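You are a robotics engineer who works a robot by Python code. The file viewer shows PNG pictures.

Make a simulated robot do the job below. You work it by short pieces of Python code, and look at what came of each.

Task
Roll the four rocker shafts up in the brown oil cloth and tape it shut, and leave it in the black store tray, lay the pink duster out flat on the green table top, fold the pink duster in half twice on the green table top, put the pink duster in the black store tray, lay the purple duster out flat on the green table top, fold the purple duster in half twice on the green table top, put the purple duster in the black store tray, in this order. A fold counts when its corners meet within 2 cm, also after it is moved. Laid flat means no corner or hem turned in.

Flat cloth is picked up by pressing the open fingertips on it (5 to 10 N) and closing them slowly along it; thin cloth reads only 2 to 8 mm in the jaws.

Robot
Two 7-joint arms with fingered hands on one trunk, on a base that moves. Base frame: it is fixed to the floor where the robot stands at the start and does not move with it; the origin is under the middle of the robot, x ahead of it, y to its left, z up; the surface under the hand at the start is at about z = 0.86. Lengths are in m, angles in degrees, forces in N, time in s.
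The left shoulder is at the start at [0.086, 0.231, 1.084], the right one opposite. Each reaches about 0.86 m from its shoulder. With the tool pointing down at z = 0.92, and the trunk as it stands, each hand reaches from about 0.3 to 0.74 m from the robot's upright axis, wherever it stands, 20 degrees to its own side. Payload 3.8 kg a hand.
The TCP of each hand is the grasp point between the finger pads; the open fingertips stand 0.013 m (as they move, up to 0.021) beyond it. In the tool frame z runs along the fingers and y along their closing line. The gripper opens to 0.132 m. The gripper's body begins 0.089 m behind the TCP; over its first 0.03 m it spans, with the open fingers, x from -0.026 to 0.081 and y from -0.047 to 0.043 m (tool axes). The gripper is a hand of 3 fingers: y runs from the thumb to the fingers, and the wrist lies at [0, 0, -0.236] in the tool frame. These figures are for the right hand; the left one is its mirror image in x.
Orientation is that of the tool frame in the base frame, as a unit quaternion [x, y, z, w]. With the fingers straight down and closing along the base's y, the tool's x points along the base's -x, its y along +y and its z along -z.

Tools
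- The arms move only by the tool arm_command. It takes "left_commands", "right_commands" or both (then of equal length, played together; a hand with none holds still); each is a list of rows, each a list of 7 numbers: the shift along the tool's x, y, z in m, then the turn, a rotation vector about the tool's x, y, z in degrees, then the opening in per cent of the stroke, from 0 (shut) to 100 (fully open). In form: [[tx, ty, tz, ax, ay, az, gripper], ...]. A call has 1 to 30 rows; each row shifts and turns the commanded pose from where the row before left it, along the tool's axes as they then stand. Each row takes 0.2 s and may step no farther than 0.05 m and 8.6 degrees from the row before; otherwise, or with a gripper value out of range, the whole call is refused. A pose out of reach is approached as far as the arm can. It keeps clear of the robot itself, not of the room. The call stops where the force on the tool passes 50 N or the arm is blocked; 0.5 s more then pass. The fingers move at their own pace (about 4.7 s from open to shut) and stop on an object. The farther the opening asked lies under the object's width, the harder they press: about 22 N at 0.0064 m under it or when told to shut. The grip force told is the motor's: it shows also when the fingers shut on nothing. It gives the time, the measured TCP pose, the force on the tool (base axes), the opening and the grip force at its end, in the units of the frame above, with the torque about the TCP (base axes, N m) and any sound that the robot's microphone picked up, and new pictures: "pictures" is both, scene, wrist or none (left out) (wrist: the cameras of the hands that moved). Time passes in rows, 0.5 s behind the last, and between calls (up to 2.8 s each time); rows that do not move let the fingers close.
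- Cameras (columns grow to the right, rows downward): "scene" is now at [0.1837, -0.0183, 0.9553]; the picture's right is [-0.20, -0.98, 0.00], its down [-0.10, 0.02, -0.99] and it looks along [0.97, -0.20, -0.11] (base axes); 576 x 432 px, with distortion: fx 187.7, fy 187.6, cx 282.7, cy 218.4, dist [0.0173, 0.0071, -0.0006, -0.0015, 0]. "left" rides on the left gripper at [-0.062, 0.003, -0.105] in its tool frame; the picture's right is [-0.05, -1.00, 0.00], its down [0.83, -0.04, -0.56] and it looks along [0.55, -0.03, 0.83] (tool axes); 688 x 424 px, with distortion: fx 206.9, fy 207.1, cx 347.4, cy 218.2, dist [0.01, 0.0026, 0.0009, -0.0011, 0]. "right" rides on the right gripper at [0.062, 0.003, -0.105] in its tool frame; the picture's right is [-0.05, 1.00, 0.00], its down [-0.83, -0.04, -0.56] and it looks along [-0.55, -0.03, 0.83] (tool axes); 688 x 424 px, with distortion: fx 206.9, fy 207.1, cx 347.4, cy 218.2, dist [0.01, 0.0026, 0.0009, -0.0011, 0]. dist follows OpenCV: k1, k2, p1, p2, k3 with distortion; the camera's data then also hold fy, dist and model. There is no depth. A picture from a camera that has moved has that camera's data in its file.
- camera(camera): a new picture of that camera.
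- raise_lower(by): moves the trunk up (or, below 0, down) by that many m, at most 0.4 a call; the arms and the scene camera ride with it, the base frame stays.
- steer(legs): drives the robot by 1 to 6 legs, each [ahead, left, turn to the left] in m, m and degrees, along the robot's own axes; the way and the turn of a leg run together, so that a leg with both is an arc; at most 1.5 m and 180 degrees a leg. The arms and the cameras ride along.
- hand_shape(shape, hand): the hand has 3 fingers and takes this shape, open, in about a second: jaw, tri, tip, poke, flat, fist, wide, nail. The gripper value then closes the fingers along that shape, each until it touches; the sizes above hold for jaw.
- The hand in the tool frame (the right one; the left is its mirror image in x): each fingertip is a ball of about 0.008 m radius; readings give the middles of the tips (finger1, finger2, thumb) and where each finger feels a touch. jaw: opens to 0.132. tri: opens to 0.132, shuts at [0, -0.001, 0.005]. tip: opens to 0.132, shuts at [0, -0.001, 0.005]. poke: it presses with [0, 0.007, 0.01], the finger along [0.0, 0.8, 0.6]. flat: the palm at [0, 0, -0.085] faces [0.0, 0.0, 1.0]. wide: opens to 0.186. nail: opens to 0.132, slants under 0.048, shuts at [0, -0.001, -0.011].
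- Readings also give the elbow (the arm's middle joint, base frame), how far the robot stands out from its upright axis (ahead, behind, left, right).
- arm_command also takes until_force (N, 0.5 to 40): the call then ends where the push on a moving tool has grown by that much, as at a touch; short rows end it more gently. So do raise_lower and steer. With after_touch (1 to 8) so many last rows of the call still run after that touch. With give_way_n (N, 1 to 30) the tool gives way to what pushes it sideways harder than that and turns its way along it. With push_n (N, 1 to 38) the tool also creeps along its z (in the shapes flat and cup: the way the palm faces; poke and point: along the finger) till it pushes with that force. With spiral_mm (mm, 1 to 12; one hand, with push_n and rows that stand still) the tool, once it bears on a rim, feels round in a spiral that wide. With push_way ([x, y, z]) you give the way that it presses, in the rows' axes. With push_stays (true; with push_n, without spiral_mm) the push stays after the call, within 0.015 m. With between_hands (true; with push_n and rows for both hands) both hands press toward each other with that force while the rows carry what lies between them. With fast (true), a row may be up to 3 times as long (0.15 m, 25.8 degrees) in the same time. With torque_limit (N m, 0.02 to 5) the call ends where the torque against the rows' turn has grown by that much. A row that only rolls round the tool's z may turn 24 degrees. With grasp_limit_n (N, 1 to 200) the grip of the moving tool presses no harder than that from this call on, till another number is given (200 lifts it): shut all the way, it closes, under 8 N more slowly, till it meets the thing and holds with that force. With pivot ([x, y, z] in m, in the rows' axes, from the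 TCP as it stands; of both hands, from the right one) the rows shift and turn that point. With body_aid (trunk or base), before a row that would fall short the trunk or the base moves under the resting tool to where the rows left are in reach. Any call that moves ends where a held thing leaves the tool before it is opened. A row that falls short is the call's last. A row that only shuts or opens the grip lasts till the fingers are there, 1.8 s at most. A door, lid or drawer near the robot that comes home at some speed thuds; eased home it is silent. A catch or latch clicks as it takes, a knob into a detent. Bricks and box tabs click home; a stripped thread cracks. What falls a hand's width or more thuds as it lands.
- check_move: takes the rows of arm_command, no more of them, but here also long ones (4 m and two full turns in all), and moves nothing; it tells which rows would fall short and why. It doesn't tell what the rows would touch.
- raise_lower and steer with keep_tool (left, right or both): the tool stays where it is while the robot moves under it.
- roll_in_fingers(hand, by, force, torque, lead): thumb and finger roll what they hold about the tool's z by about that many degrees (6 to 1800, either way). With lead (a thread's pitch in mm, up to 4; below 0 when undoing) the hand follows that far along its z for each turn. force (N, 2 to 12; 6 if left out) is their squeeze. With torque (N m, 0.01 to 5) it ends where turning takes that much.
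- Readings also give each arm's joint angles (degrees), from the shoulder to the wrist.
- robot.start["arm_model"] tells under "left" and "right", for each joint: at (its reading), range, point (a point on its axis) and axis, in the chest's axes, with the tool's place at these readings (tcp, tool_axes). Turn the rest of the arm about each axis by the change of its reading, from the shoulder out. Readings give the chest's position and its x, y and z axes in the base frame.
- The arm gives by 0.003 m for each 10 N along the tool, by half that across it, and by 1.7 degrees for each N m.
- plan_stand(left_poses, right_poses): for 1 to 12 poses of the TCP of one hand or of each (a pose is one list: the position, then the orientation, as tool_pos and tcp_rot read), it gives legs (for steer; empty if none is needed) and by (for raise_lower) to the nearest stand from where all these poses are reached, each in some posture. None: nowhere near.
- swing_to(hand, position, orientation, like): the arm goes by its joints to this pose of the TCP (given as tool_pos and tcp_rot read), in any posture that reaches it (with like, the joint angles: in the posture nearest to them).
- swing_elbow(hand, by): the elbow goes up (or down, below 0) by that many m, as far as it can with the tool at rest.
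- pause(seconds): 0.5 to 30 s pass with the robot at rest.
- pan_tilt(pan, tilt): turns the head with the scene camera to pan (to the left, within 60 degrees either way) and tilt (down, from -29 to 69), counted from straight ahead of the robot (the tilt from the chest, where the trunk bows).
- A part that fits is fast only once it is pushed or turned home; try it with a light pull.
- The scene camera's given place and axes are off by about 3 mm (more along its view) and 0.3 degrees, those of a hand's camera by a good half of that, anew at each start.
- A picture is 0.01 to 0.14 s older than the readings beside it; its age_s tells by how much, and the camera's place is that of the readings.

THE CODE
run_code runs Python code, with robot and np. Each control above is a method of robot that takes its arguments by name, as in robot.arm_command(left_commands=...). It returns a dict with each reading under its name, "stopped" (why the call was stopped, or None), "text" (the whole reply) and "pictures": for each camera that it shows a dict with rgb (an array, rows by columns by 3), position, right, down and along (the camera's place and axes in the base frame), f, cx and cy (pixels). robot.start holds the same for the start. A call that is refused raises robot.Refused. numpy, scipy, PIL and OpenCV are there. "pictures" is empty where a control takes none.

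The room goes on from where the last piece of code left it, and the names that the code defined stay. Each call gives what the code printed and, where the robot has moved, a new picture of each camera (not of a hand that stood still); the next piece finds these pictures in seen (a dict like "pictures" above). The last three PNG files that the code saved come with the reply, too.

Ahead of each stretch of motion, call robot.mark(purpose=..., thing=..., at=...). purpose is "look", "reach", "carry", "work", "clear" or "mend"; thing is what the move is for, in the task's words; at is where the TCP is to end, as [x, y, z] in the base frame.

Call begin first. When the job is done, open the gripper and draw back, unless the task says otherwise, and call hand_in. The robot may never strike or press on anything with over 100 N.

Request:
begin()

```text
The code runs in /workdir/runs/start0.
time: 0.0
left_tool_pos: [0.496, 0.1374, 1.1326]
left_tcp_rot: [0.001, 1.0, 0.001, -0.004]
left_contact_force: [0.0, 0.0, 0.0]
left_wrist_torque: [0.0, 0.0, 0.0]
left_gripper_width: 0.1317
left_grip_force: 0.1
left_shape: jaw
left_fingertips: [[-0.0125, 0.0753, 0.0049], [0.0114, 0.0738, 0.0046], [-0.0007, -0.0739, 0.004]]
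left_joint angles: [156.2, 60.4, -95.4, 81.0, -53.3, 103.7, -36.3]
left_elbow: [0.31, 0.353, 1.2829]
right_tool_pos: [0.4026, -0.1715, 1.0888]
right_tcp_rot: [0.001, 1.0, 0.004, -0.003]
right_contact_force: [0.0, 0.0, 0.0]
right_wrist_torque: [0.0, 0.0, 0.0]
right_gripper_width: 0.1317
right_grip_force: 0.1
right_shape: jaw
right_fingertips: [[0.0121, 0.0742, 0.0041], [-0.0116, 0.073, 0.0044], [0.0001, -0.075, 0.0039]]
right_joint angles: [154.0, 76.8, -88.6, 110.3, 128.1, -99.3, -22.4]
right_elbow: [0.2711, -0.433, 1.2569]
trunk travel left (down, up): [-0.365, 0.117]
robot x, y, heading: [0.0004, -0.0009, 0.1]
stands out: [0.58, 0.28, 0.43, 0.5]
chest position: [0.0435, -0.0001, 1.064]
chest axes: [[0.8849, 0.0, -0.4657], [0.0, 1.0, 0.0], [0.4657, 0.0, 0.8849]]
head pan, tilt: [-11.5, 6.1]
at 0 s; pictures: scene, right, left
```

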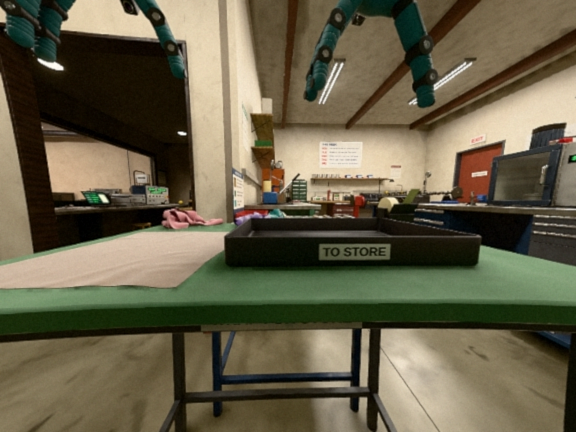

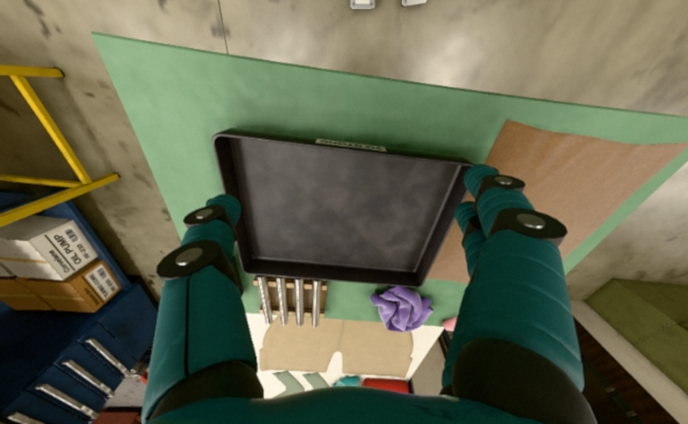

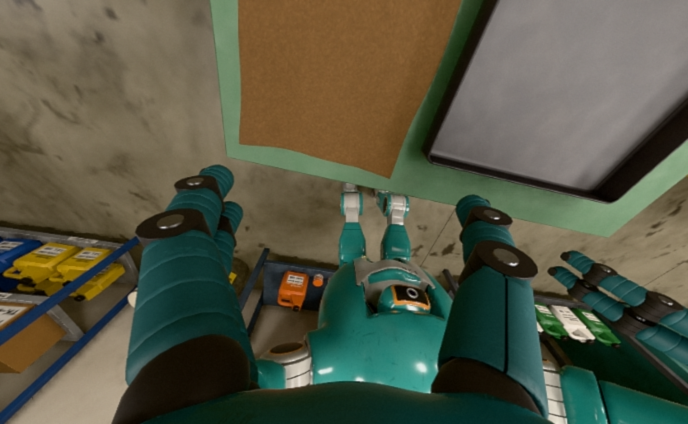

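```python
import numpy as np, cv2, os, json
from PIL import Image
s=robot.start
for k,v in s.items():
    if k not in('pictures','text'): print(k,':',v)
for k,p in s['pictures'].items():
    print(k,{a:(b if a!='rgb' else b.shape) for a,b in p.items()})
print(os.listdir('.'))
print([a for a in dir(robot) if not a.startswith('_')])
for k,p in s['pictures'].items():
    Image.fromarray(p['rgb']).resize((p['rgb'].shape[1]*2,p['rgb'].shape[0]*2),Image.LANCZOS).save(f'big_{k}.png')
```

```text
stopped : None
time : 0.0
left_tool_pos : [0.496, 0.1374, 1.1326]
left_tcp_rot : [0.001, 1.0, 0.001, -0.004]
left_contact_force : [0.0, 0.0, 0.0]
left_wrist_torque : [0.0, 0.0, 0.0]
left_gripper_width : 0.1317
left_grip_force : 0.1
left_shape : jaw
left_fingertips : [[-0.0125, 0.0753, 0.0049], [0.0114, 0.0738, 0.0046], [-0.0007, -0.0739, 0.004]]
left_joint angles : [156.2, 60.4, -95.4, 81.0, -53.3, 103.7, -36.3]
left_elbow : [0.31, 0.353, 1.2829]
right_tool_pos : [0.4026, -0.1715, 1.0888]
right_tcp_rot : [0.001, 1.0, 0.004, -0.003]
right_contact_force : [0.0, 0.0, 0.0]
right_wrist_torque : [0.0, 0.0, 0.0]
right_gripper_width : 0.1317
right_grip_force : 0.1
right_shape : jaw
right_fingertips : [[0.0121, 0.0742, 0.0041], [-0.0116, 0.073, 0.0044], [0.0001, -0.075, 0.0039]]
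right_joint angles : [154.0, 76.8, -88.6, 110.3, 128.1, -99.3, -22.4]
right_elbow : [0.2711, -0.433, 1.2569]
trunk travel left (down, up) : [-0.365, 0.117]
robot x, y, heading : [0.0004, -0.0009, 0.1]
stands out : [0.58, 0.28, 0.43, 0.5]
chest position : [0.0435, -0.0001, 1.064]
chest axes : [[0.8849, 0.0, -0.4657], [0.0, 1.0, 0.0], [0.4657, 0.0, 0.8849]]
head pan, tilt : [-11.5, 6.1]
arm_model : {'left': {'at': [156.25, 60.4, -95.44, 81.02, -53.26, 103.68, -36.29], 'range': [[-66.0, 170.0], [-23.0, 147.0], [-147.0, 147.0], [2.0, 144.0], [-164.0, 164.0], [-115.0, 115.0], [-172.0, 172.0]], 'point': [[0.02, 0.1739, 0.0], [0.0282, 0.2314, 0.0373], [0.0566, 0.2756, 0.1185], [0.1336, 0.353, 0.3182], [0.1788, 0.2957, 0.3861], [0.2603, 0.137, 0.4816], [0.2855, 0.1371, 0.4327]], 'axis': [[0.0, -0.9553, -0.2955], [-0.9153, -0.119, 0.3848], [-0.2936, -0.4569, -0.8397], [0.885, 0.2021, -0.4194], [-0.4028, 0.7843, -0.4719], [0.7166, 0.5909, 0.3706], [-0.4581, -0.002, 0.8889]], 'slides': [False, False, False, False, False, False, False], 'tcp': [0.3686, 0.1375, 0.2715], 'tool_axes': [[-0.8889, 0.0011, -0.4581], [0.0001, 1.0, 0.0023], [0.4581, 0.002, -0.8889]]}, 'right': {'at': [153.98, 76.82, -88.56, 110.31, 128.11, -99.34, -22.37], 'range': [[-66.0, 170.0], [-23.0, 147.0], [-147.0, 147.0], [2.0, 144.0], [-164.0, 164.0], [-115.0, 115.0], [-172.0, 172.0]], 'point': [[0.02, -0.1739, 0.0], [0.029, -0.2315, 0.037], [0.0504, -0.2982, 0.1036], [0.111, -0.4328, 0.2769], [0.1452, -0.3579, 0.3332], [0.1972, -0.1737, 0.399], [0.2226, -0.1733, 0.3502]], 'axis': [[0.0, -0.9553, 0.2955], [0.8986, -0.1296, -0.4191], [0.2218, -0.6901, 0.689], [-0.9079, 0.1117, 0.4041], [0.2568, 0.9101, 0.3252], [0.8211, -0.3829, 0.4233], [0.4614, 0.0085, -0.8872]], 'slides': [False, False, False, False, False, False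, False], 'tcp': [0.3062, -0.1717, 0.1893], 'tool_axes': [[-0.8872, 0.0025, -0.4614], [-0.0017, 1.0, 0.0087], [0.4614, 0.0085, -0.8872]]}}
scene {'position': array([ 0.1837, -0.0183,  0.9553]), 'right': array([-0.1986, -0.9801,  0.    ]), 'down': array([-0.1041,  0.0211, -0.9943]), 'along': array([ 0.9745, -0.1974, -0.1062]), 'f': 187.7, 'cx': 282.7, 'cy': 218.4, 'fy': 187.6, 'dist': array([ 0.0173,  0.0071, -0.0006, -0.0015,  0.    ]), 'model': 'radial', 'age_s': 0.117, 'rgb': (432, 576, 3)}
right {'position': array([ 0.3422, -0.1706,  1.1939]), 'right': array([0.0549, 0.9985, 0.0079]), 'down': array([ 0.8331, -0.0502,  0.5508]), 'along': array([ 0.5504, -0.0237, -0.8346]), 'f': 206.9, 'cx': 347.4, 'cy': 218.2, 'fy': 207.1, 'dist': array([ 0.01  ,  0.0026,  0.0009, -0.0011,  0.    ]), 'model': 'radial', 'age_s': 0.121, 'rgb': (424, 688, 3)}
left {'position': array([0.5592, 0.1402, 1.2373]), 'right': array([ 0.0506, -0.9987, -0.0021]), 'down': array([-0.8259, -0.0431,  0.5621]), 'along': array([-0.5615, -0.0267, -0.827 ]), 'f': 206.9, 'cx': 347.4, 'cy': 218.2, 'fy': 207.1, 'dist': array([ 0.01  ,  0.0026,  0.0009, -0.0011,  0.    ]), 'model': 'radial', 'age_s': 0.106, 'rgb': (424, 688, 3)}
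['now.json', '.link', '.new', '.mark', '.shown', 'printed.txt', 'pics']
['Refused', 'start']
at 0 s; pictures: big_scene.png, big_right.png, big_left.png
```

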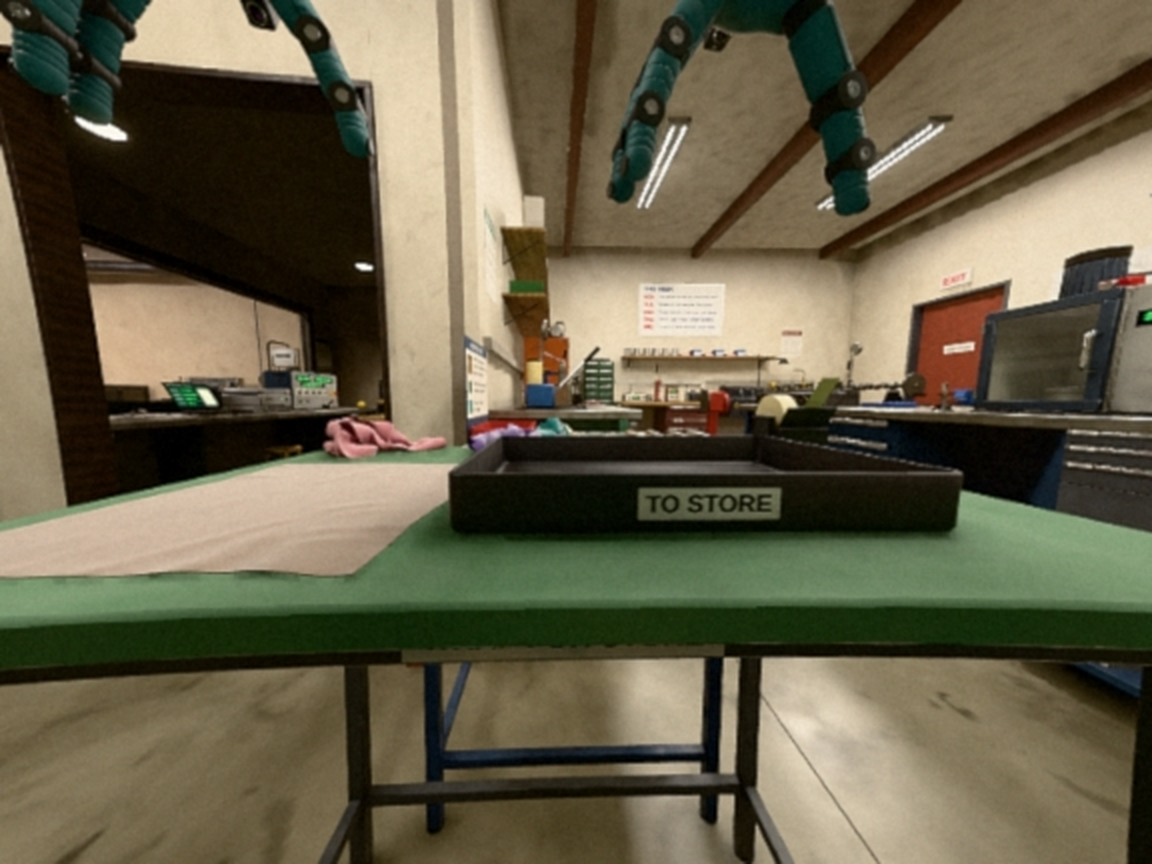

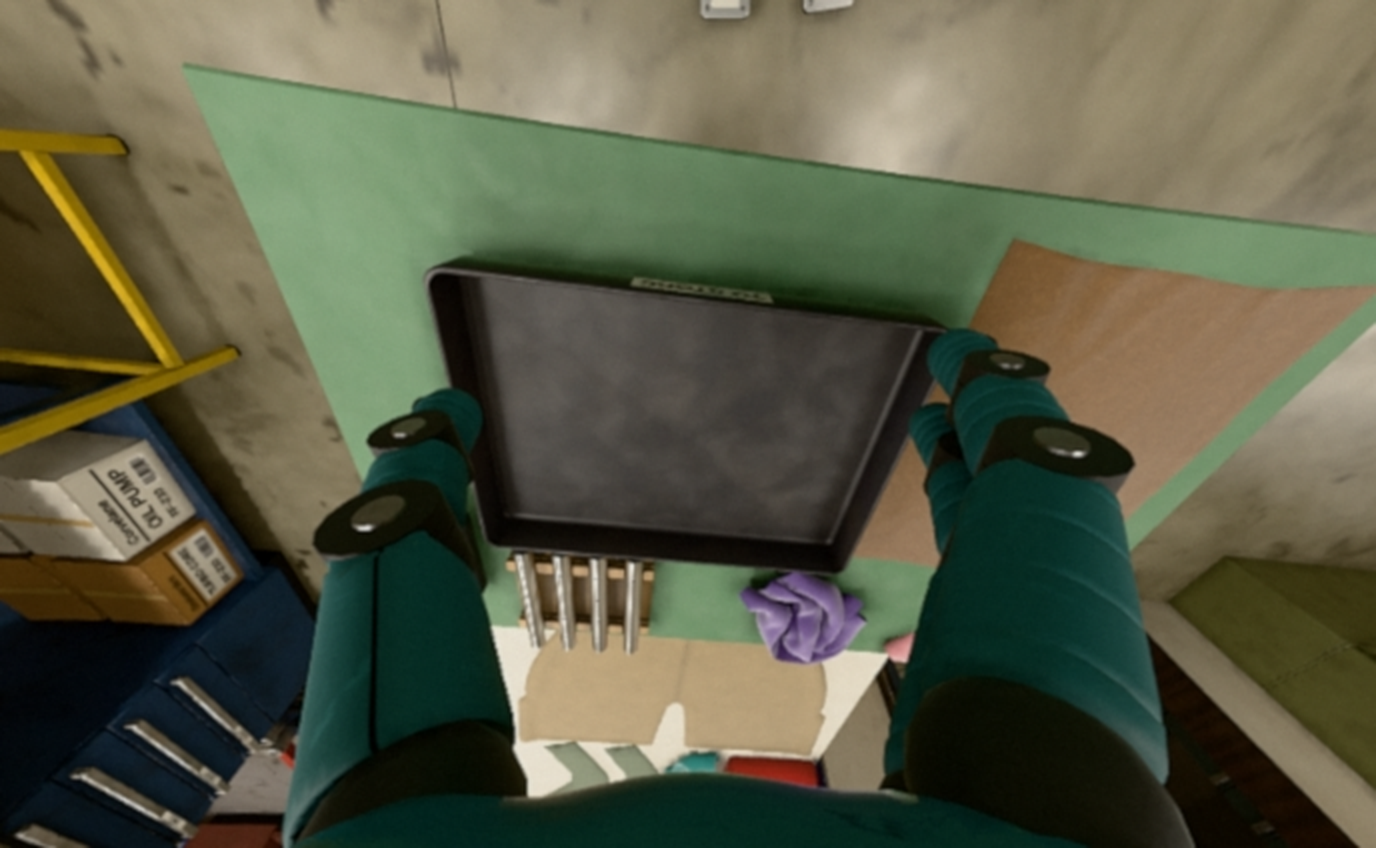

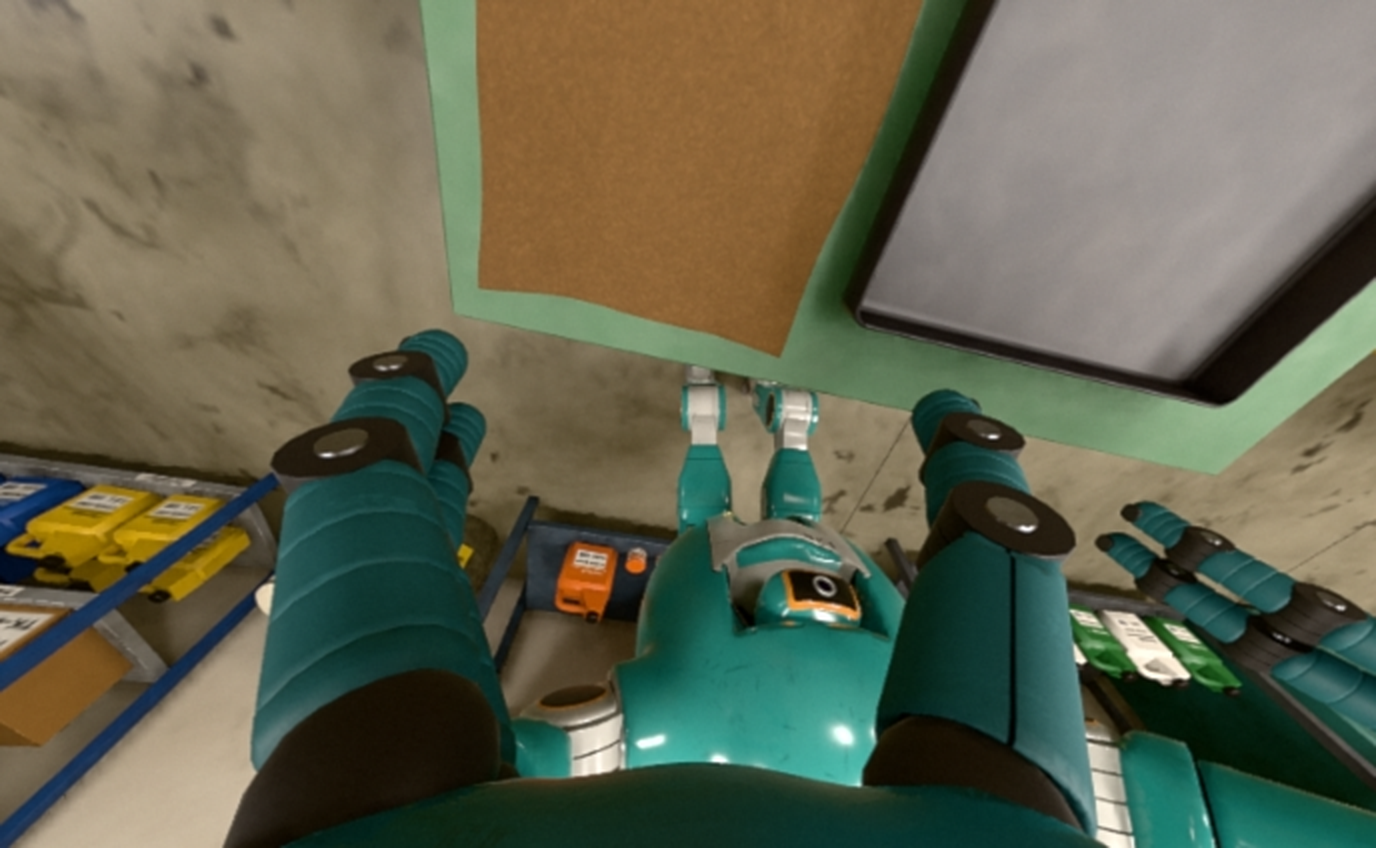

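```python
from scipy.spatial.transform import Rotation as R
def camR(p): return np.stack([p['right'],p['down'],p['along']],1)
def Kd(p): return np.array([[p['f'],0,p['cx']],[0,p.get('fy',p['f']),p['cy']],[0,0,1.]]),np.array(p.get('dist',np.zeros(5)),float)
def ray(p,uv):
    K,d=Kd(p); uv=np.array(uv,float).reshape(-1,1,2)
    n=cv2.undistortPointsIter(uv,K,d,None,None,(cv2.TERM_CRITERIA_COUNT|cv2.TERM_CRITERIA_EPS,50,1e-9)).reshape(-1,2)
    v=np.c_[n,np.ones(len(n))]@camR(p).T
    return v/np.linalg.norm(v,axis=1,keepdims=True)
def onz(p,uv,z):
    v=ray(p,uv); t=(z-p['position'][2])/v[:,2]
    return (p['position']+v*t[:,None]).squeeze()
def proj(p,P):
    P=np.array(P,float).reshape(-1,3); c=(P-p['position'])@camR(p)
    K,d=Kd(p); zz=np.where(c[:,2]>1e-3,c[:,2],1e-3); x=c[:,0]/zz;y=c[:,1]/zz; r2=x*x+y*y
    k=1+d[0]*r2+d[1]*r2*r2+d[4]*r2**3
    xd=x*k+2*d[2]*x*y+d[3]*(r2+2*x*x); yd=y*k+d[2]*(r2+2*y*y)+2*d[3]*x*y
    uv=np.c_[K[0,0]*xd+K[0,2],K[1,1]*yd+K[1,2]]
    uv[(c[:,2]<=1e-3)|(r2>9)]=-1e4
    return uv.squeeze()
def tri(pairs):
    A=np.zeros((3,3));b=np.zeros(3);L=[]
    for p,uv in pairs:
        v=ray(p,uv)[0];M=np.eye(3)-np.outer(v,v);A+=M;b+=M@p['position'];L.append((M,p['position']))
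    X=np.linalg.solve(A,b)
    return X,[round(float(np.linalg.norm(M@(X-o))),4) for M,o in L]
def ortho(p,z,xr,yr,res=0.001,grid=0.05,name=None):
    xs=np.arange(xr[1],xr[0],-res);ys=np.arange(yr[1],yr[0],-res)
    X,Y=np.meshgrid(xs,ys,indexing='ij')
    uv=proj(p,np.c_[X.ravel(),Y.ravel(),np.full(X.size,z)]).reshape(*X.shape,2).astype(np.float32)
    im=cv2.remap(p['rgb'],uv[...,0],uv[...,1],cv2.INTER_CUBIC)
    if grid:
        ov=im.copy()
        for x in np.arange(np.ceil(xr[0]/grid)*grid,xr[1],grid):
            r=int(round((xr[1]-x)/res));cv2.line(ov,(0,r),(im.shape[1],r),(255,255,255),1)
        for y in np.arange(np.ceil(yr[0]/grid)*grid,yr[1],grid):
            c=int(round((yr[1]-y)/res));cv2.line(ov,(c,0),(c,im.shape[0]),(255,255,255),1)
        im=cv2.addWeighted(im,0.75,ov,0.25,0)
        for x in np.arange(np.ceil(xr[0]/grid)*grid,xr[1],grid):
            r=int(round((xr[1]-x)/res));cv2.putText(im,f'{x:.2f}',(2,r-2),0,0.4,(255,255,0),1)
        for y in np.arange(np.ceil(yr[0]/grid)*grid,yr[1],grid):
            c=int(round((yr[1]-y)/res));cv2.putText(im,f'{y:.2f}',(c-14,12),0,0.35,(255,255,0),1)
    if name: Image.fromarray(im).save(name)
    return im
def crop(p,box,sc=4,name='crop.png',gain=1.0,ticks=20):
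    im=p['rgb'][box[1]:box[3],box[0]:box[2]]
    im=cv2.resize(im,None,fx=sc,fy=sc,interpolation=cv2.INTER_CUBIC)
    if gain!=1: im=(255*(im/255.)**(1/gain)).astype(np.uint8)
    im=np.ascontiguousarray(im)
    if ticks:
        for u in range(int(np.ceil(box[0]/ticks)*ticks),box[2],ticks):
            c=int((u-box[0]+0.5)*sc);cv2.line(im,(c,0),(c,8),(255,255,0),1);cv2.putText(im,str(u),(c-12,20),0,0.38,(255,255,0),1)
        for v in range(int(np.ceil(box[1]/ticks)*ticks),box[3],ticks):
            r=int((v-box[1]+0.5)*sc);cv2.line(im,(0,r),(8,r),(255,255,0),1);cv2.putText(im,str(v),(10,r+4),0,0.38,(255,255,0),1)
    if name: Image.fromarray(im).save(name)
    return im
P0=s['pictures']
ortho(P0['right'],0.86,(0.2,1.3),(-0.7,0.6),0.00125,0.1,'o_r.png')
ortho(P0['left'],0.86,(0.2,0.9),(-0.6,0.6),0.00125,0.1,'o_l.png')
crop(P0['scene'],(220,170,460,250),5,'c.png',1.3)
```

```text
at 0 s; pictures: o_r.png, o_l.png, c.png
```

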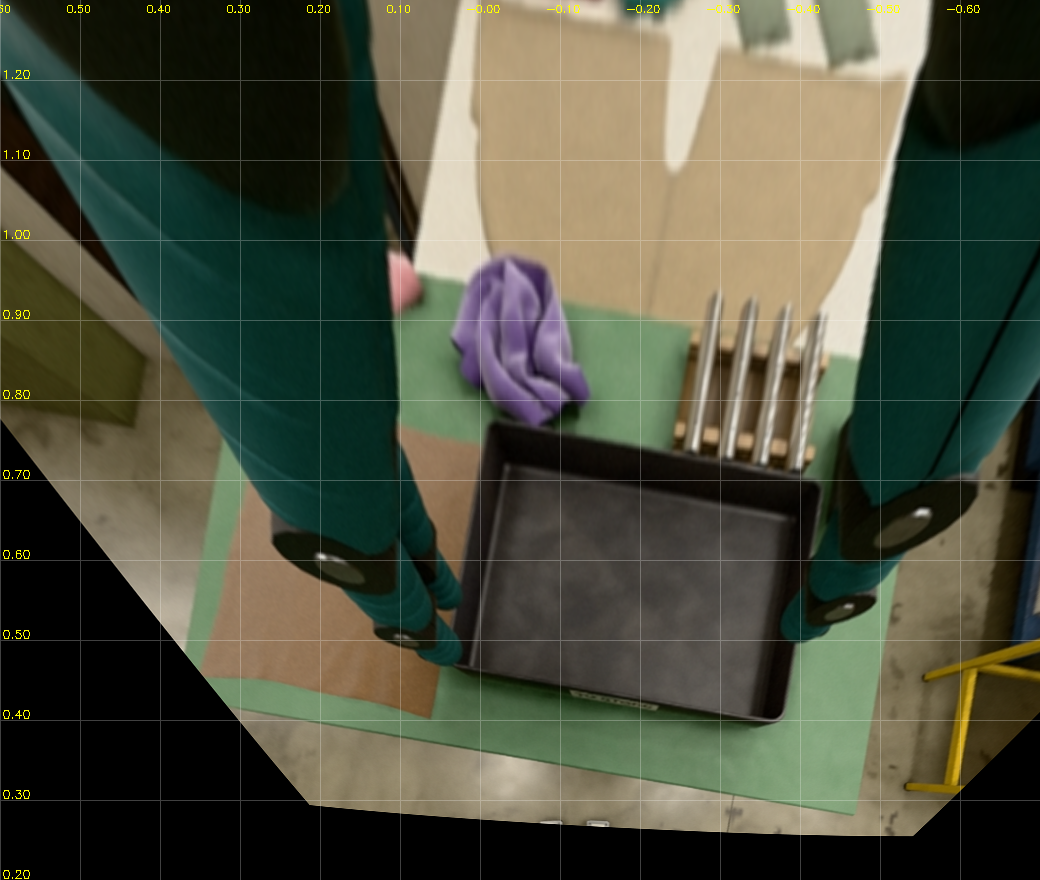

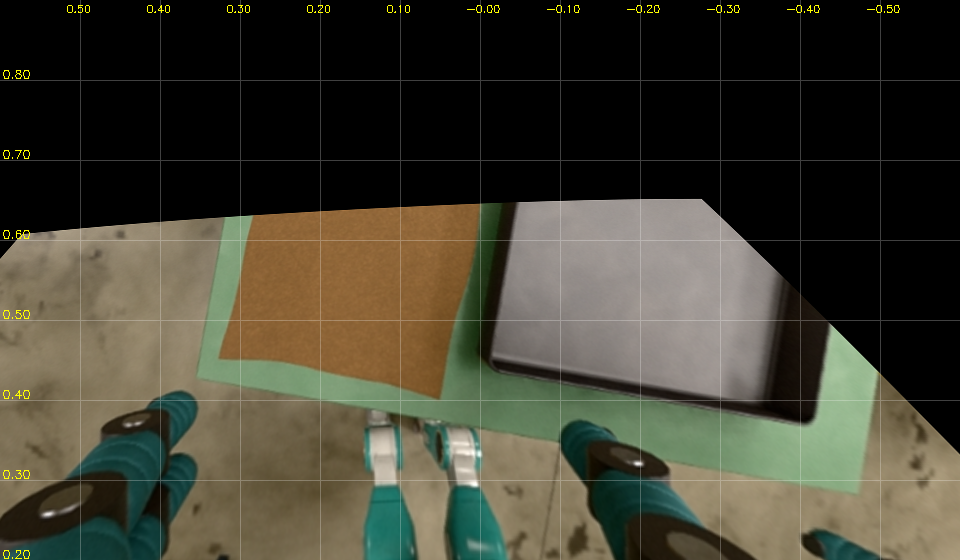

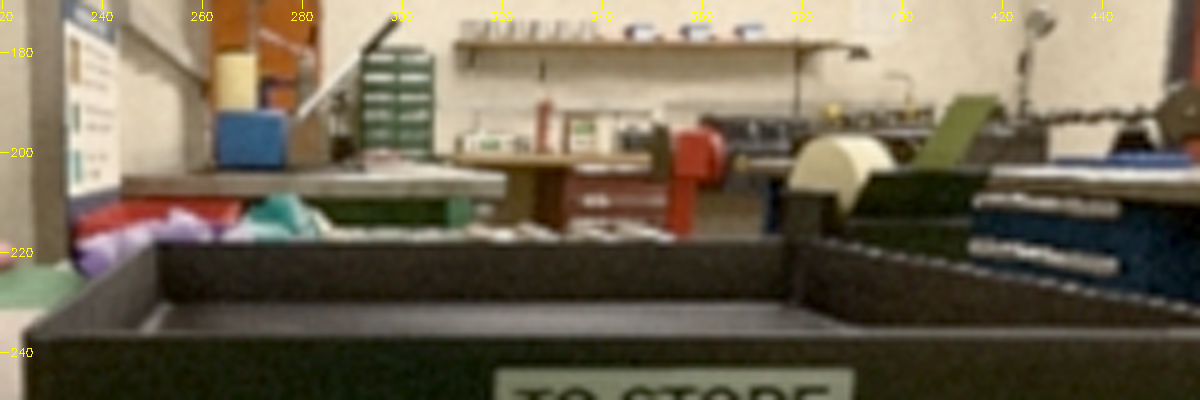

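```python
robot.mark(purpose="look",thing="green table top",at=[0.40,-0.17,1.2])
r=robot.raise_lower(by=0.115)
print(r['text'])
r=robot.pan_tilt(pan=-11.5,tilt=28)
print(r['text'])
P1={k:robot.camera(camera=k)['pictures'][k] for k in('scene','left','right')}
for k,p in P1.items(): print(k,p['position'],p['along'])
ortho(P1['scene'],0.86,(0.2,1.1),(-0.7,0.5),0.001,0.1,'o_s.png')
crop(P1['scene'],(0,80,576,380),2,'c.png',1.2)
```

```text
time: 2.0
left_tool_pos: [0.4994, 0.1375, 1.2433]
left_tcp_rot: [0.001, 1.0, 0.001, -0.009]
left_contact_force: [0.1, -0.3, -0.3]
left_wrist_torque: [0.04, -0.01, 0.0]
left_gripper_width: 0.1317
left_grip_force: 0.1
left_shape: jaw
left_fingertips: [[-0.0125, 0.0753, 0.0049], [0.0114, 0.0738, 0.0046], [-0.0007, -0.0739, 0.004]]
left_joint angles: [118.2, 46.8, -69.3, 63.9, -71.0, 114.2, -41.6]
left_elbow: [0.3009, 0.319, 1.3528]
right_tool_pos: [0.4054, -0.1716, 1.2004]
right_tcp_rot: [0.001, 1.0, 0.003, -0.006]
right_contact_force: [0.0, 0.1, 0.1]
right_wrist_torque: [-0.03, 0.0, 0.02]
right_gripper_width: 0.1317
right_grip_force: 0.1
right_shape: jaw
right_fingertips: [[0.0121, 0.0742, 0.0041], [-0.0116, 0.073, 0.0044], [0.0001, -0.075, 0.0039]]
right_joint angles: [103.9, 60.8, -53.0, 98.1, 112.6, -114.5, -21.8]
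right_elbow: [0.2798, -0.409, 1.3041]
trunk travel left (down, up): [-0.48, 0.002]
robot x, y, heading: [0.0005, -0.0009, 0.1]
stands out: [0.59, 0.28, 0.39, 0.48]
chest position: [-0.0142, -0.0001, 1.1824]
chest axes: [[0.9913, 0.0, -0.1316], [0.0, 1.0, 0.0], [0.1316, 0.0, 0.9913]]
head pan, tilt: [-11.5, 6.1]
time: 3.2
left_tool_pos: [0.4964, 0.1376, 1.2469]
left_tcp_rot: [0.001, 1.0, 0.001, -0.005]
left_contact_force: [0.4, 0.4, 0.0]
left_wrist_torque: [-0.06, 0.06, 0.0]
left_gripper_width: 0.1317
left_grip_force: 0.0
left_shape: jaw
left_fingertips: [[-0.0125, 0.0753, 0.0049], [0.0114, 0.0738, 0.0046], [-0.0007, -0.0739, 0.004]]
left_joint angles: [118.5, 46.9, -69.3, 63.9, -71.0, 114.2, -41.6]
left_elbow: [0.3, 0.3201, 1.3541]
right_tool_pos: [0.403, -0.1718, 1.2035]
right_tcp_rot: [0.001, 1.0, 0.003, -0.003]
right_contact_force: [-0.1, 0.0, 0.1]
right_wrist_torque: [-0.01, -0.01, 0.0]
right_gripper_width: 0.1317
right_grip_force: 0.0
right_shape: jaw
right_fingertips: [[0.0121, 0.0742, 0.0041], [-0.0116, 0.073, 0.0044], [0.0001, -0.075, 0.0039]]
right_joint angles: [104.2, 60.9, -53.0, 98.0, 112.6, -114.6, -21.8]
right_elbow: [0.279, -0.409, 1.305]
trunk travel left (down, up): [-0.48, 0.002]
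robot x, y, heading: [0.0004, -0.0009, 0.1]
stands out: [0.58, 0.28, 0.39, 0.48]
chest position: [-0.0165, -0.0001, 1.1825]
chest axes: [[0.9917, 0.0, -0.1289], [0.0, 1.0, 0.0], [0.1289, 0.0, 0.9917]]
head pan, tilt: [-11.5, 27.9]
scene [ 0.1975 -0.0181  1.0696] [ 0.8659 -0.1754 -0.4685]
left [0.5596 0.1405 1.3516] [-0.5624 -0.027  -0.8264]
right [ 0.3425 -0.1701  1.3085] [ 0.5496 -0.0261 -0.835 ]
at 3 s; pictures: scene, right, left, o_s.png, c.png
```

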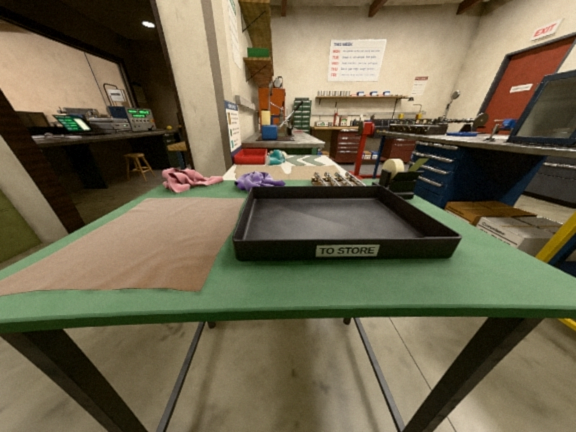

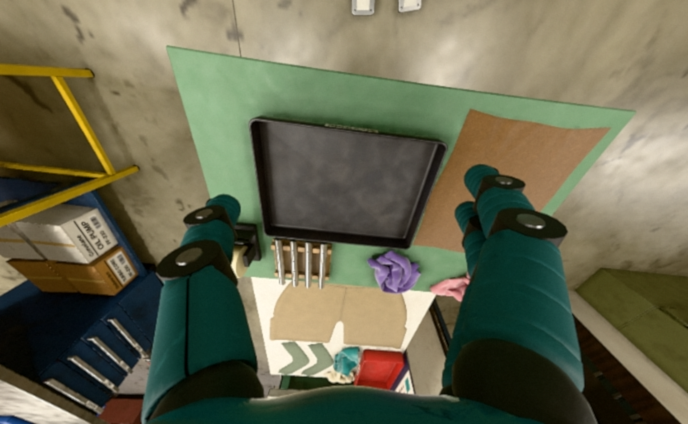

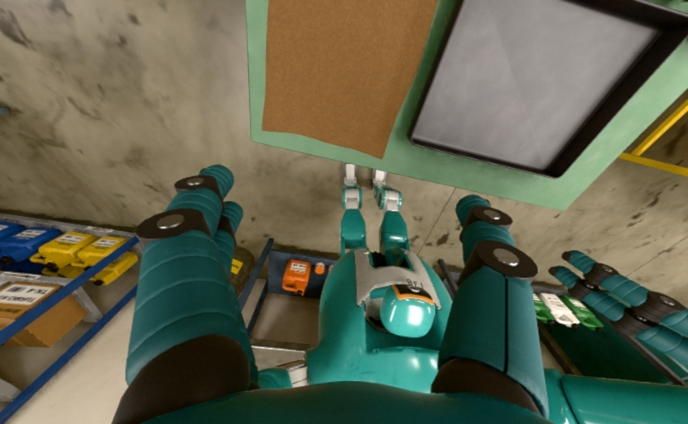

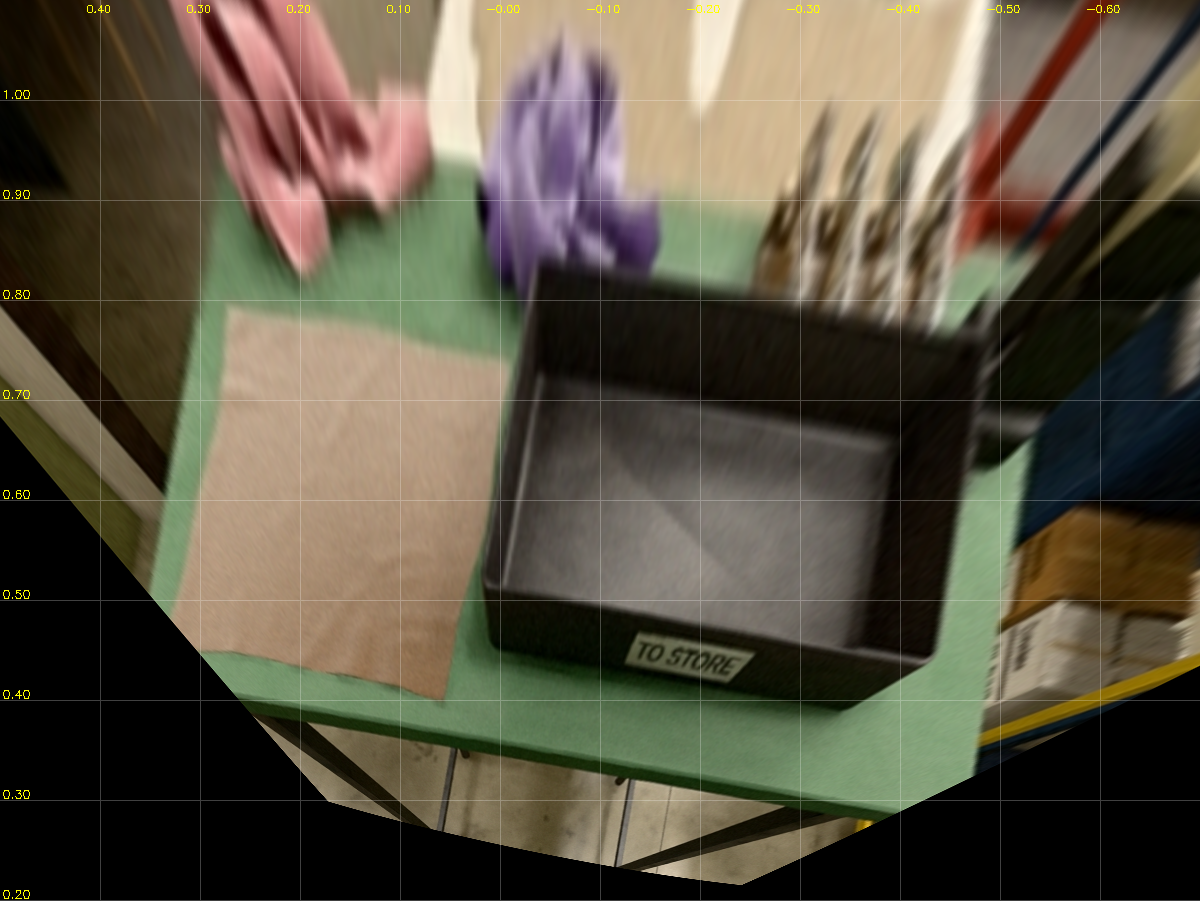

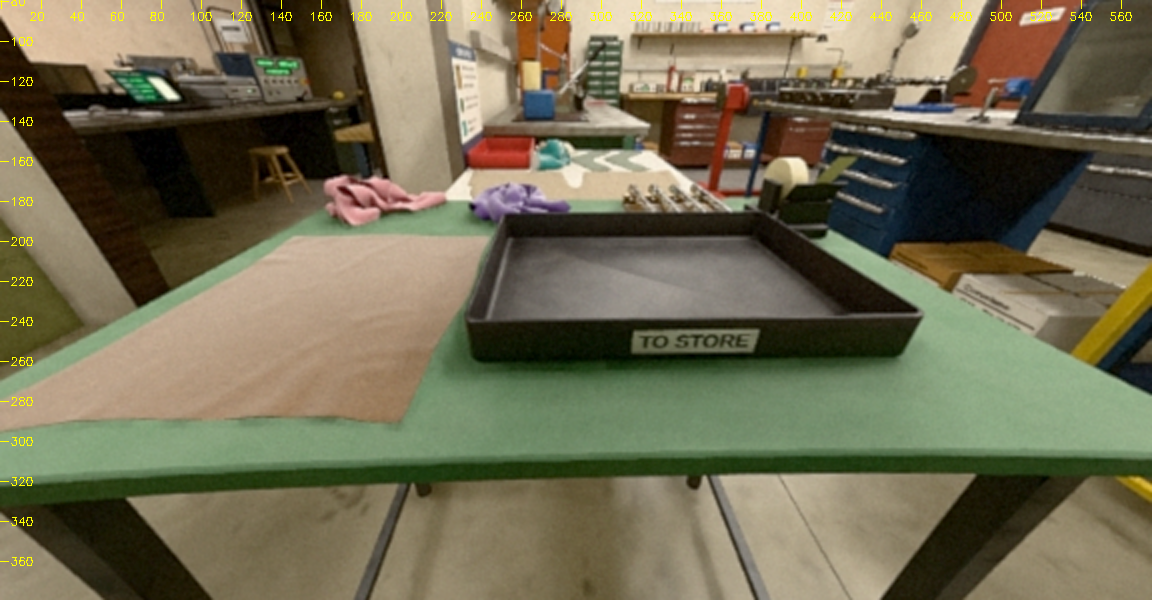

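```python
a=crop(P1['scene'],(300,140,440,210),8,'c1.png',1.6,10)
b=crop(P1['right'],(200,200,360,310),7,'c2.png',1.4,10)
ortho(P1['right'],0.86,(0.2,1.1),(-0.7,0.5),0.001,0.1,'o_r.png')
```

```text
at 3 s; pictures: c1.png, c2.png, o_r.png
```

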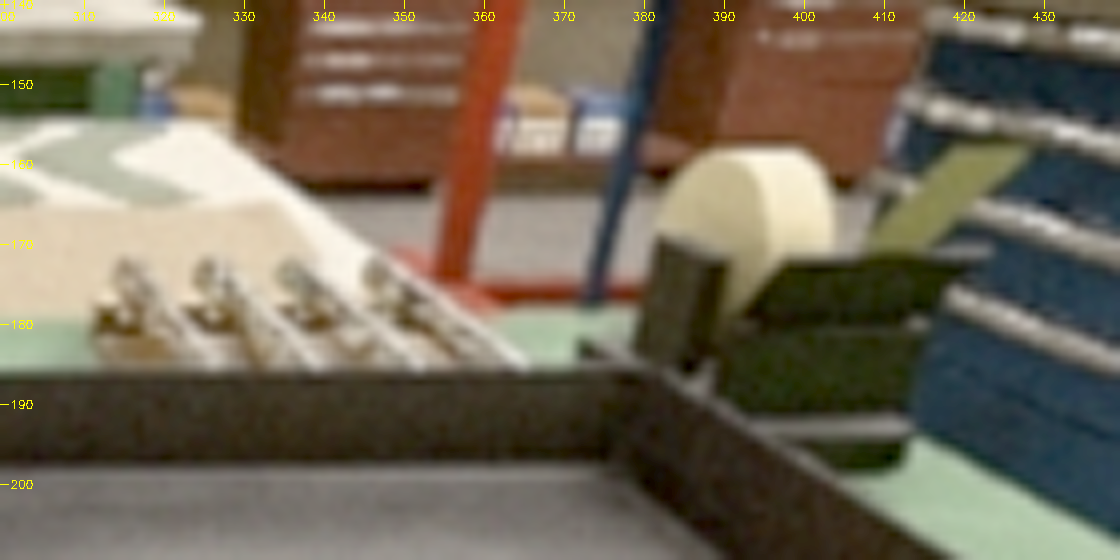

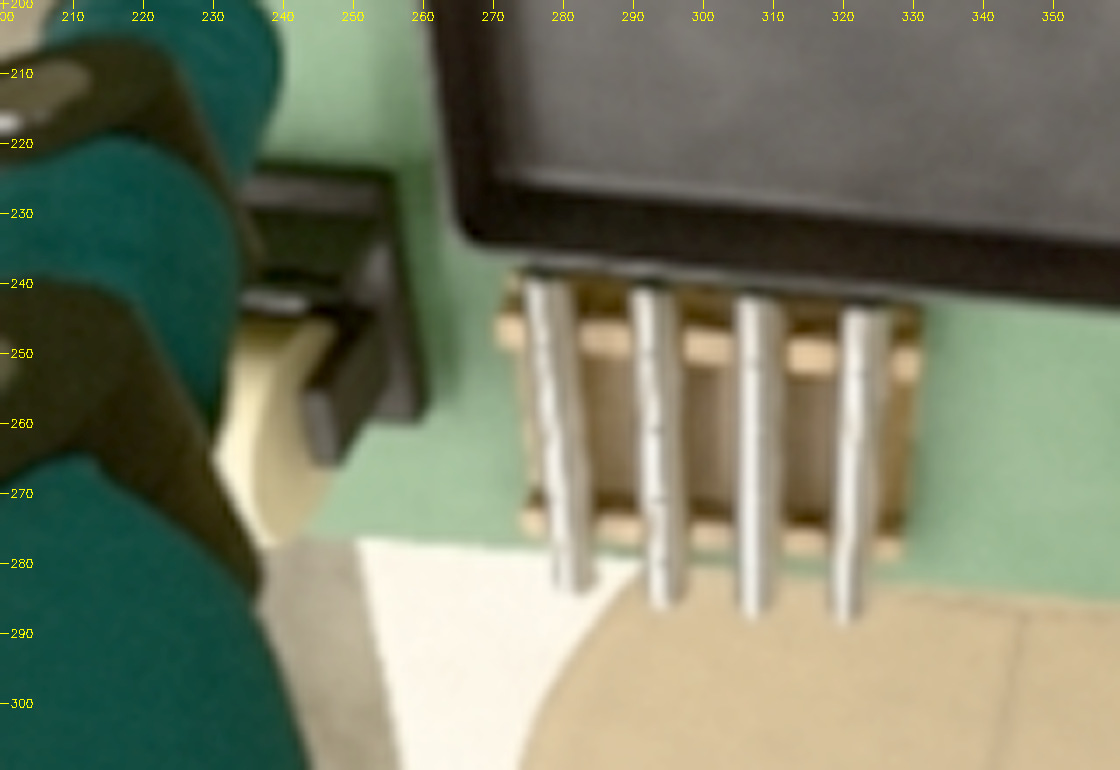

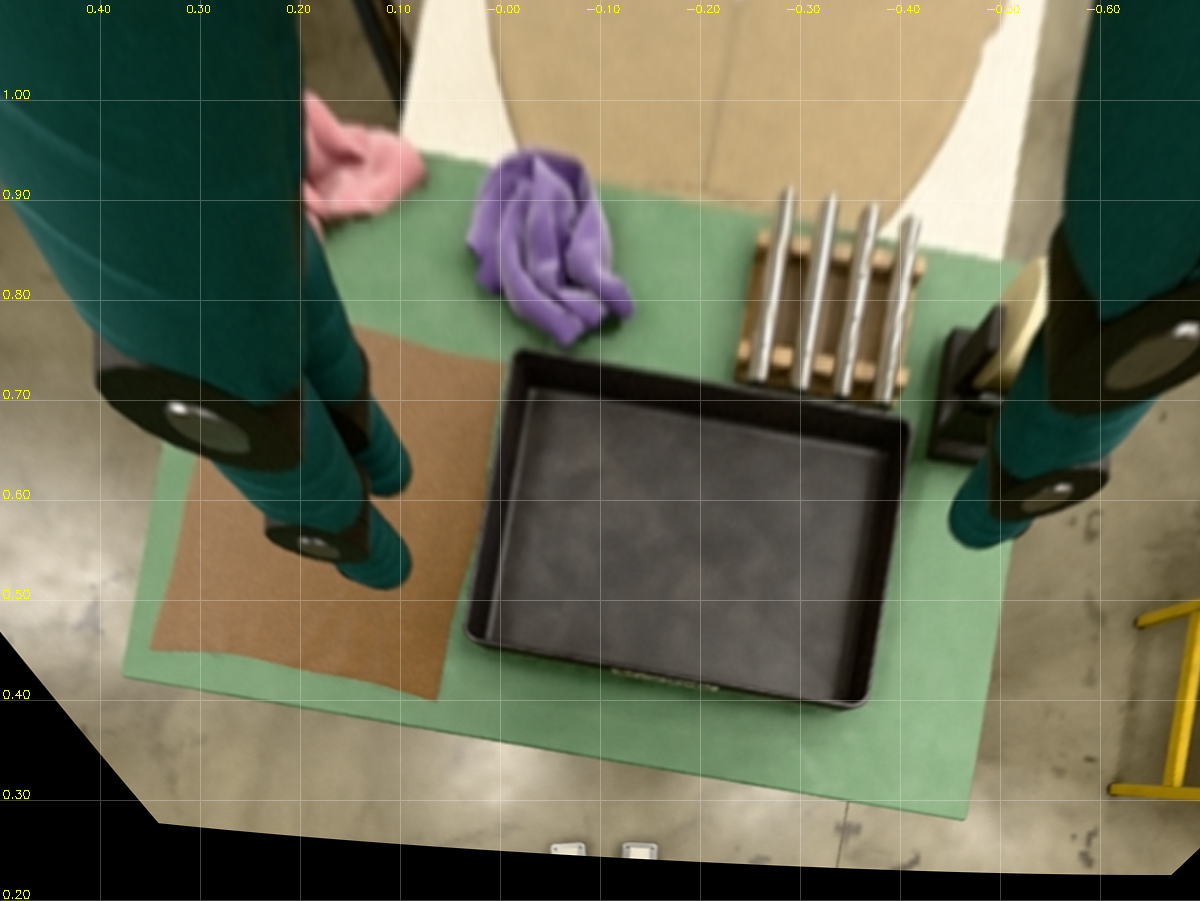

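```python
def multi(items,name,half=14,sc=8,cols=4,gain=1.2):
    tiles=[]
    for p,(u,v) in items:
        u=int(round(u));v=int(round(v))
        pad=cv2.copyMakeBorder(p['rgb'],half+50,half+50,half+50,half+50,cv2.BORDER_CONSTANT)
        t=pad[v+50:v+50+2*half+1,u+50:u+50+2*half+1]
        t=cv2.resize(t,None,fx=sc,fy=sc,interpolation=cv2.INTER_CUBIC)
        t=np.ascontiguousarray((255*(t/255.)**(1/gain)).astype(np.uint8))
        c=int((half+.5)*sc)
        for k in range(-half,half+1,2):
            cv2.circle(t,(c+k*sc,c),1,(255,0,0),-1);cv2.circle(t,(c,c+k*sc),1,(255,0,0),-1)
        cv2.putText(t,f'{u},{v}',(3,14),0,0.5,(255,255,0),1)
        tiles.append(t)
    while len(tiles)%cols: tiles.append(np.zeros_like(tiles[0]))
    Image.fromarray(np.vstack([np.hstack(tiles[i:i+cols]) for i in range(0,len(tiles),cols)])).save(name)
multi([(P0['right'],(92,32)),(P1['right'],(167,46)),(P0['left'],(609,236)),(P1['left'],(564,210)),
(P0['left'],(227,157)),(P1['left'],(250,141)),(P1['right'],(635,111)),(P1['right'],(609,128)),
(P0['left'],(239,144)),(P1['left'],(262,130)),(P0['left'],(390,178)),(P1['left'],(383,158)),
(P0['right'],(507,119)),(P1['right'],(471,109)),(P1['scene'],(200,291)),(P0['scene'],(176,287))],'m.png')
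```

```text
at 3 s; pictures: m.png
```

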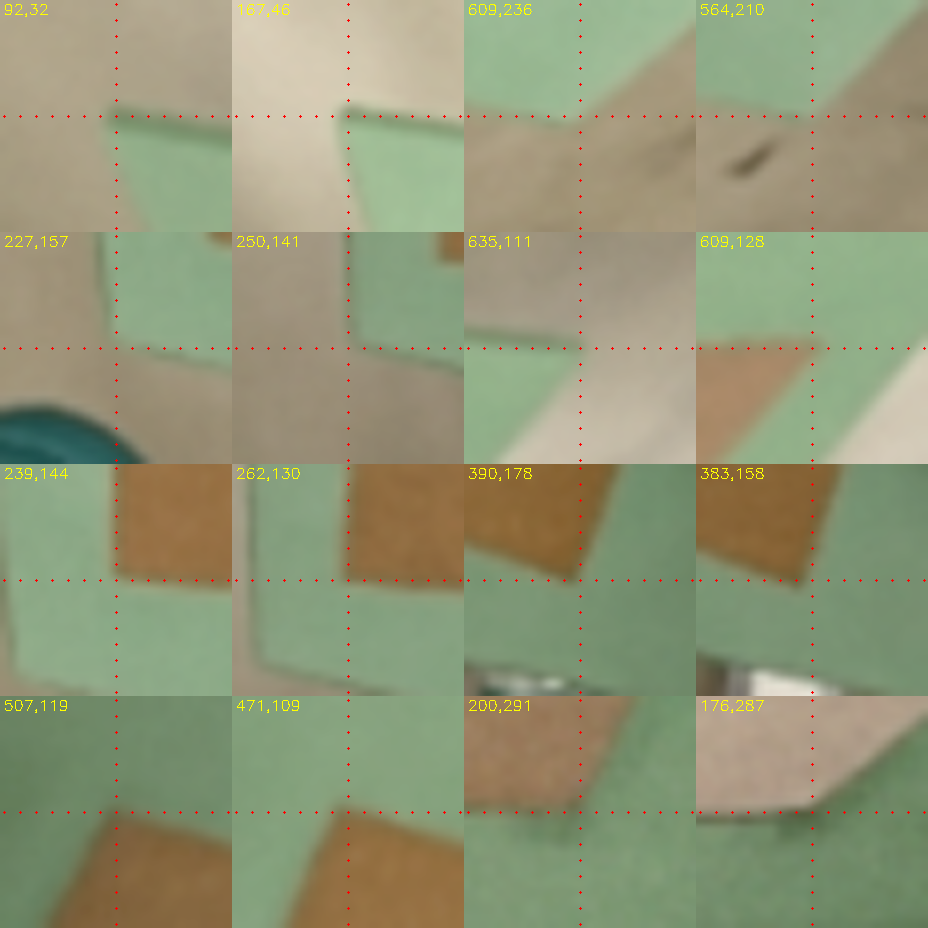

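```python
print('NR',tri([(P0['right'],(90.7,33)),(P1['right'],(165.7,46.3)),(P0['left'],(608,237)),(P1['left'],(564,210.5))]))
print('NL',tri([(P0['left'],(226.7,156.3)),(P1['left'],(251,140.5)),(P1['right'],(635.5,111.3))]))
print('cNL',tri([(P0['left'],(238.7,143.5)),(P1['left'],(261.3,130.2)),(P1['right'],(610.5,127))]))
print('cNR',tri([(P0['left'],(389.6,178.5)),(P1['left'],(381.8,159)),(P0['right'],(506.5,118.3)),(P1['right'],(470,108)),(P1['scene'],(200,290.5)),(P0['scene'],(176.5,286.8))]))
print('cNR',tri([(P0['left'],(389.6,178.5)),(P1['left'],(381.8,159)),(P0['right'],(506.5,118.3)),(P1['right'],(470,108))]))
print('cNR',tri([(P1['scene'],(200,290.5)),(P0['scene'],(176.5,286.8))]))
```

```text
NR (array([ 0.2838977 , -0.46464291,  0.86435836]), [0.0011, 0.0032, 0.0023, 0.0025])
NL (array([0.42812941, 0.35176547, 0.87299618]), [0.0052, 0.0042, 0.0094])
cNL (array([0.45207834, 0.3239168 , 0.87502802]), [0.0052, 0.0036, 0.0088])
cNR (array([0.39969827, 0.05560852, 0.86344359]), [0.0049, 0.0054, 0.0039, 0.0068, 0.0024, 0.0037])
cNR (array([0.40124664, 0.05465002, 0.87040933]), [0.004, 0.0041, 0.0021, 0.0061])
cNR (array([0.40114889, 0.0567381 , 0.85870079]), [0.0006, 0.0006])
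at 3 s; pictures: none, as the robot has not moved
```

```python
from scipy.optimize import least_squares
from scipy.spatial.transform import Slerp
TH=np.radians(-9.9); ZT=0.86
RT=R.from_euler('z',TH); RTm=RT.as_matrix()
def B(u,v=None,z=None):
    p=np.array(u,float) if v is None else np.array([u,v,z],float)
    return p@RTm.T
def T(p): return np.array(p,float)@RTm
R0=R.from_quat([0,1,0,0])
def ori(yaw=0,pitch=0,roll=0):
    # table frame: yaw about z; pitch>0: fingers point away (+u); roll>0: fingers point to +v
    return RT*R.from_euler('x',roll,degrees=True)*R.from_euler('y',-pitch,degrees=True)*R.from_euler('z',yaw,degrees=True)*R0
AM=robot.start['arm_model']
def rod(a,t):
    K=np.array([[0,-a[2],a[1]],[a[2],0,-a[0]],[-a[1],a[0],0]]);return np.eye(3)+np.sin(t)*K+(1-np.cos(t))*K@K
for h in AM:
    AM[h]['ax']=[np.array(a)/np.linalg.norm(a) for a in AM[h]['axis']]
def fk(h,q,full=False):
    m=AM[h];Rm=np.eye(3);t=np.zeros(3);pts=[];axs=[]
    for i in range(7):
        p=np.array(m['point'][i]);pts.append(Rm@p+t);axs.append(Rm@m['ax'][i])
        r=rod(m['ax'][i],np.radians(q[i]-m['at'][i]));t=Rm@(p-r@p)+t;Rm=Rm@r
    P=Rm@np.array(m['tcp'])+t;O=Rm@np.array(m['tool_axes']).T
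    return (P,O,np.array(pts),np.array(axs)) if full else (P,O)
S=dict(r)
def chest(S): return np.array(S['chest position']),np.array(S['chest axes']).T
cp,cR=chest(S)
for h in('left','right'):
    P,O=fk(h,S[h+'_joint angles']);print(cp+cR@P,S[h+'_tool_pos'],R.from_matrix(cR@O).as_quat().round(3))
def chest_at(u,v,hd=0,k=1.0):
    # k=0 start height, 1 top
    pos=np.array([0.0435,0,1.064])*(1-k)+np.array([-0.0165,0,1.1825])*k;pit=27.8*(1-k)+7.4*k
    Rz=R.from_euler('z',TH+np.radians(hd))
    return B(u,v,0)+Rz.apply(pos),(Rz*R.from_euler('y',pit,degrees=True)).as_matrix()
def ik(h,ch,pos,rot,q0,margin=3,it=80):
    cp,cR=ch;Pt=cR.T@(np.array(pos)-cp);Ot=cR.T@rot.as_matrix()
    rg=np.array(AM[h]['range']);lo=rg[:,0]+margin;hi=rg[:,1]-margin
    q=np.clip(np.array(q0,float),lo,hi)
    for _ in range(it):
        P,O,pts,axs=fk(h,q,True)
        e=np.r_[Pt-P,0.25*R.from_matrix(Ot@O.T).as_rotvec()]
        if np.linalg.norm(e)<3e-4: break
        J=np.vstack([np.cross(axs,P-pts).T,0.25*axs.T]);act=np.ones(7,bool)
        for _2 in range(3):
            Ja=J*act;dq=np.degrees(Ja.T@np.linalg.solve(Ja@Ja.T+1e-4*np.eye(6),e))
            bad=((q<=lo+1e-6)&(dq<0))|((q>=hi-1e-6)&(dq>0))
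            if not bad.any():break
            act&=~bad
        dq*=min(1,15/max(1e-9,np.abs(dq).max()));q=np.clip(q+dq,lo,hi)
    return q,float(np.linalg.norm(e)),cp+cR@pts[3]
def orthoT(p,z,ur,vr,res=0.001,grid=0.05,name=None,gain=1.0):
    q=dict(p);
    for k in('position','right','down','along'): q[k]=T(p[k])
    if gain!=1:q['rgb']=(255*(p['rgb']/255.)**(1/gain)).astype(np.uint8)
    return ortho(q,z,ur,vr,res,grid,name)
orthoT(P1['right'],0.86,(0.3,1.0),(-0.5,0.5),0.001,0.05,'o_r.png')
# shafts
for a,b in [((323,242),(314.5,188)),]:pass
print('far ends',[ (T(tri([(P1['right'],a),(P1['scene'],b),(P0['right'],c)])[0]).round(3)) for a,b,c in [((320.5,288),(315.5,172.5),(315.5,326)),((307.5,287),(325.5,172.5),(300,325)),((294.5,286),(336,172.5),(284.5,324)),((281.5,284),(346.5,172.5),(268.5,323))]])
print('tape',T(tri([(P1['scene'],(424,157.3)),(P0['scene'],(415,188.8))])[0]),T(tri([(P1['scene'],(411,171)),(P0['scene'],(406.5,203.5))])[0]))
```

```text
[0.49644584 0.13749023 1.24736185] [0.4964, 0.1376, 1.2469] [ 0.001  1.     0.    -0.005]
[ 0.40310556 -0.17203353  1.20374258] [0.403, -0.1718, 1.2035] [ 0.002  1.     0.003 -0.003]
far ends [array([ 0.909, -0.127,  0.89 ]), array([ 0.911, -0.167,  0.889]), array([ 0.911, -0.207,  0.889]), array([ 0.905, -0.246,  0.89 ])]
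tape [ 0.68781635 -0.35642445  0.98028743] [ 0.71036861 -0.35161788  0.94033266]
at 3 s; pictures: o_r.png
```

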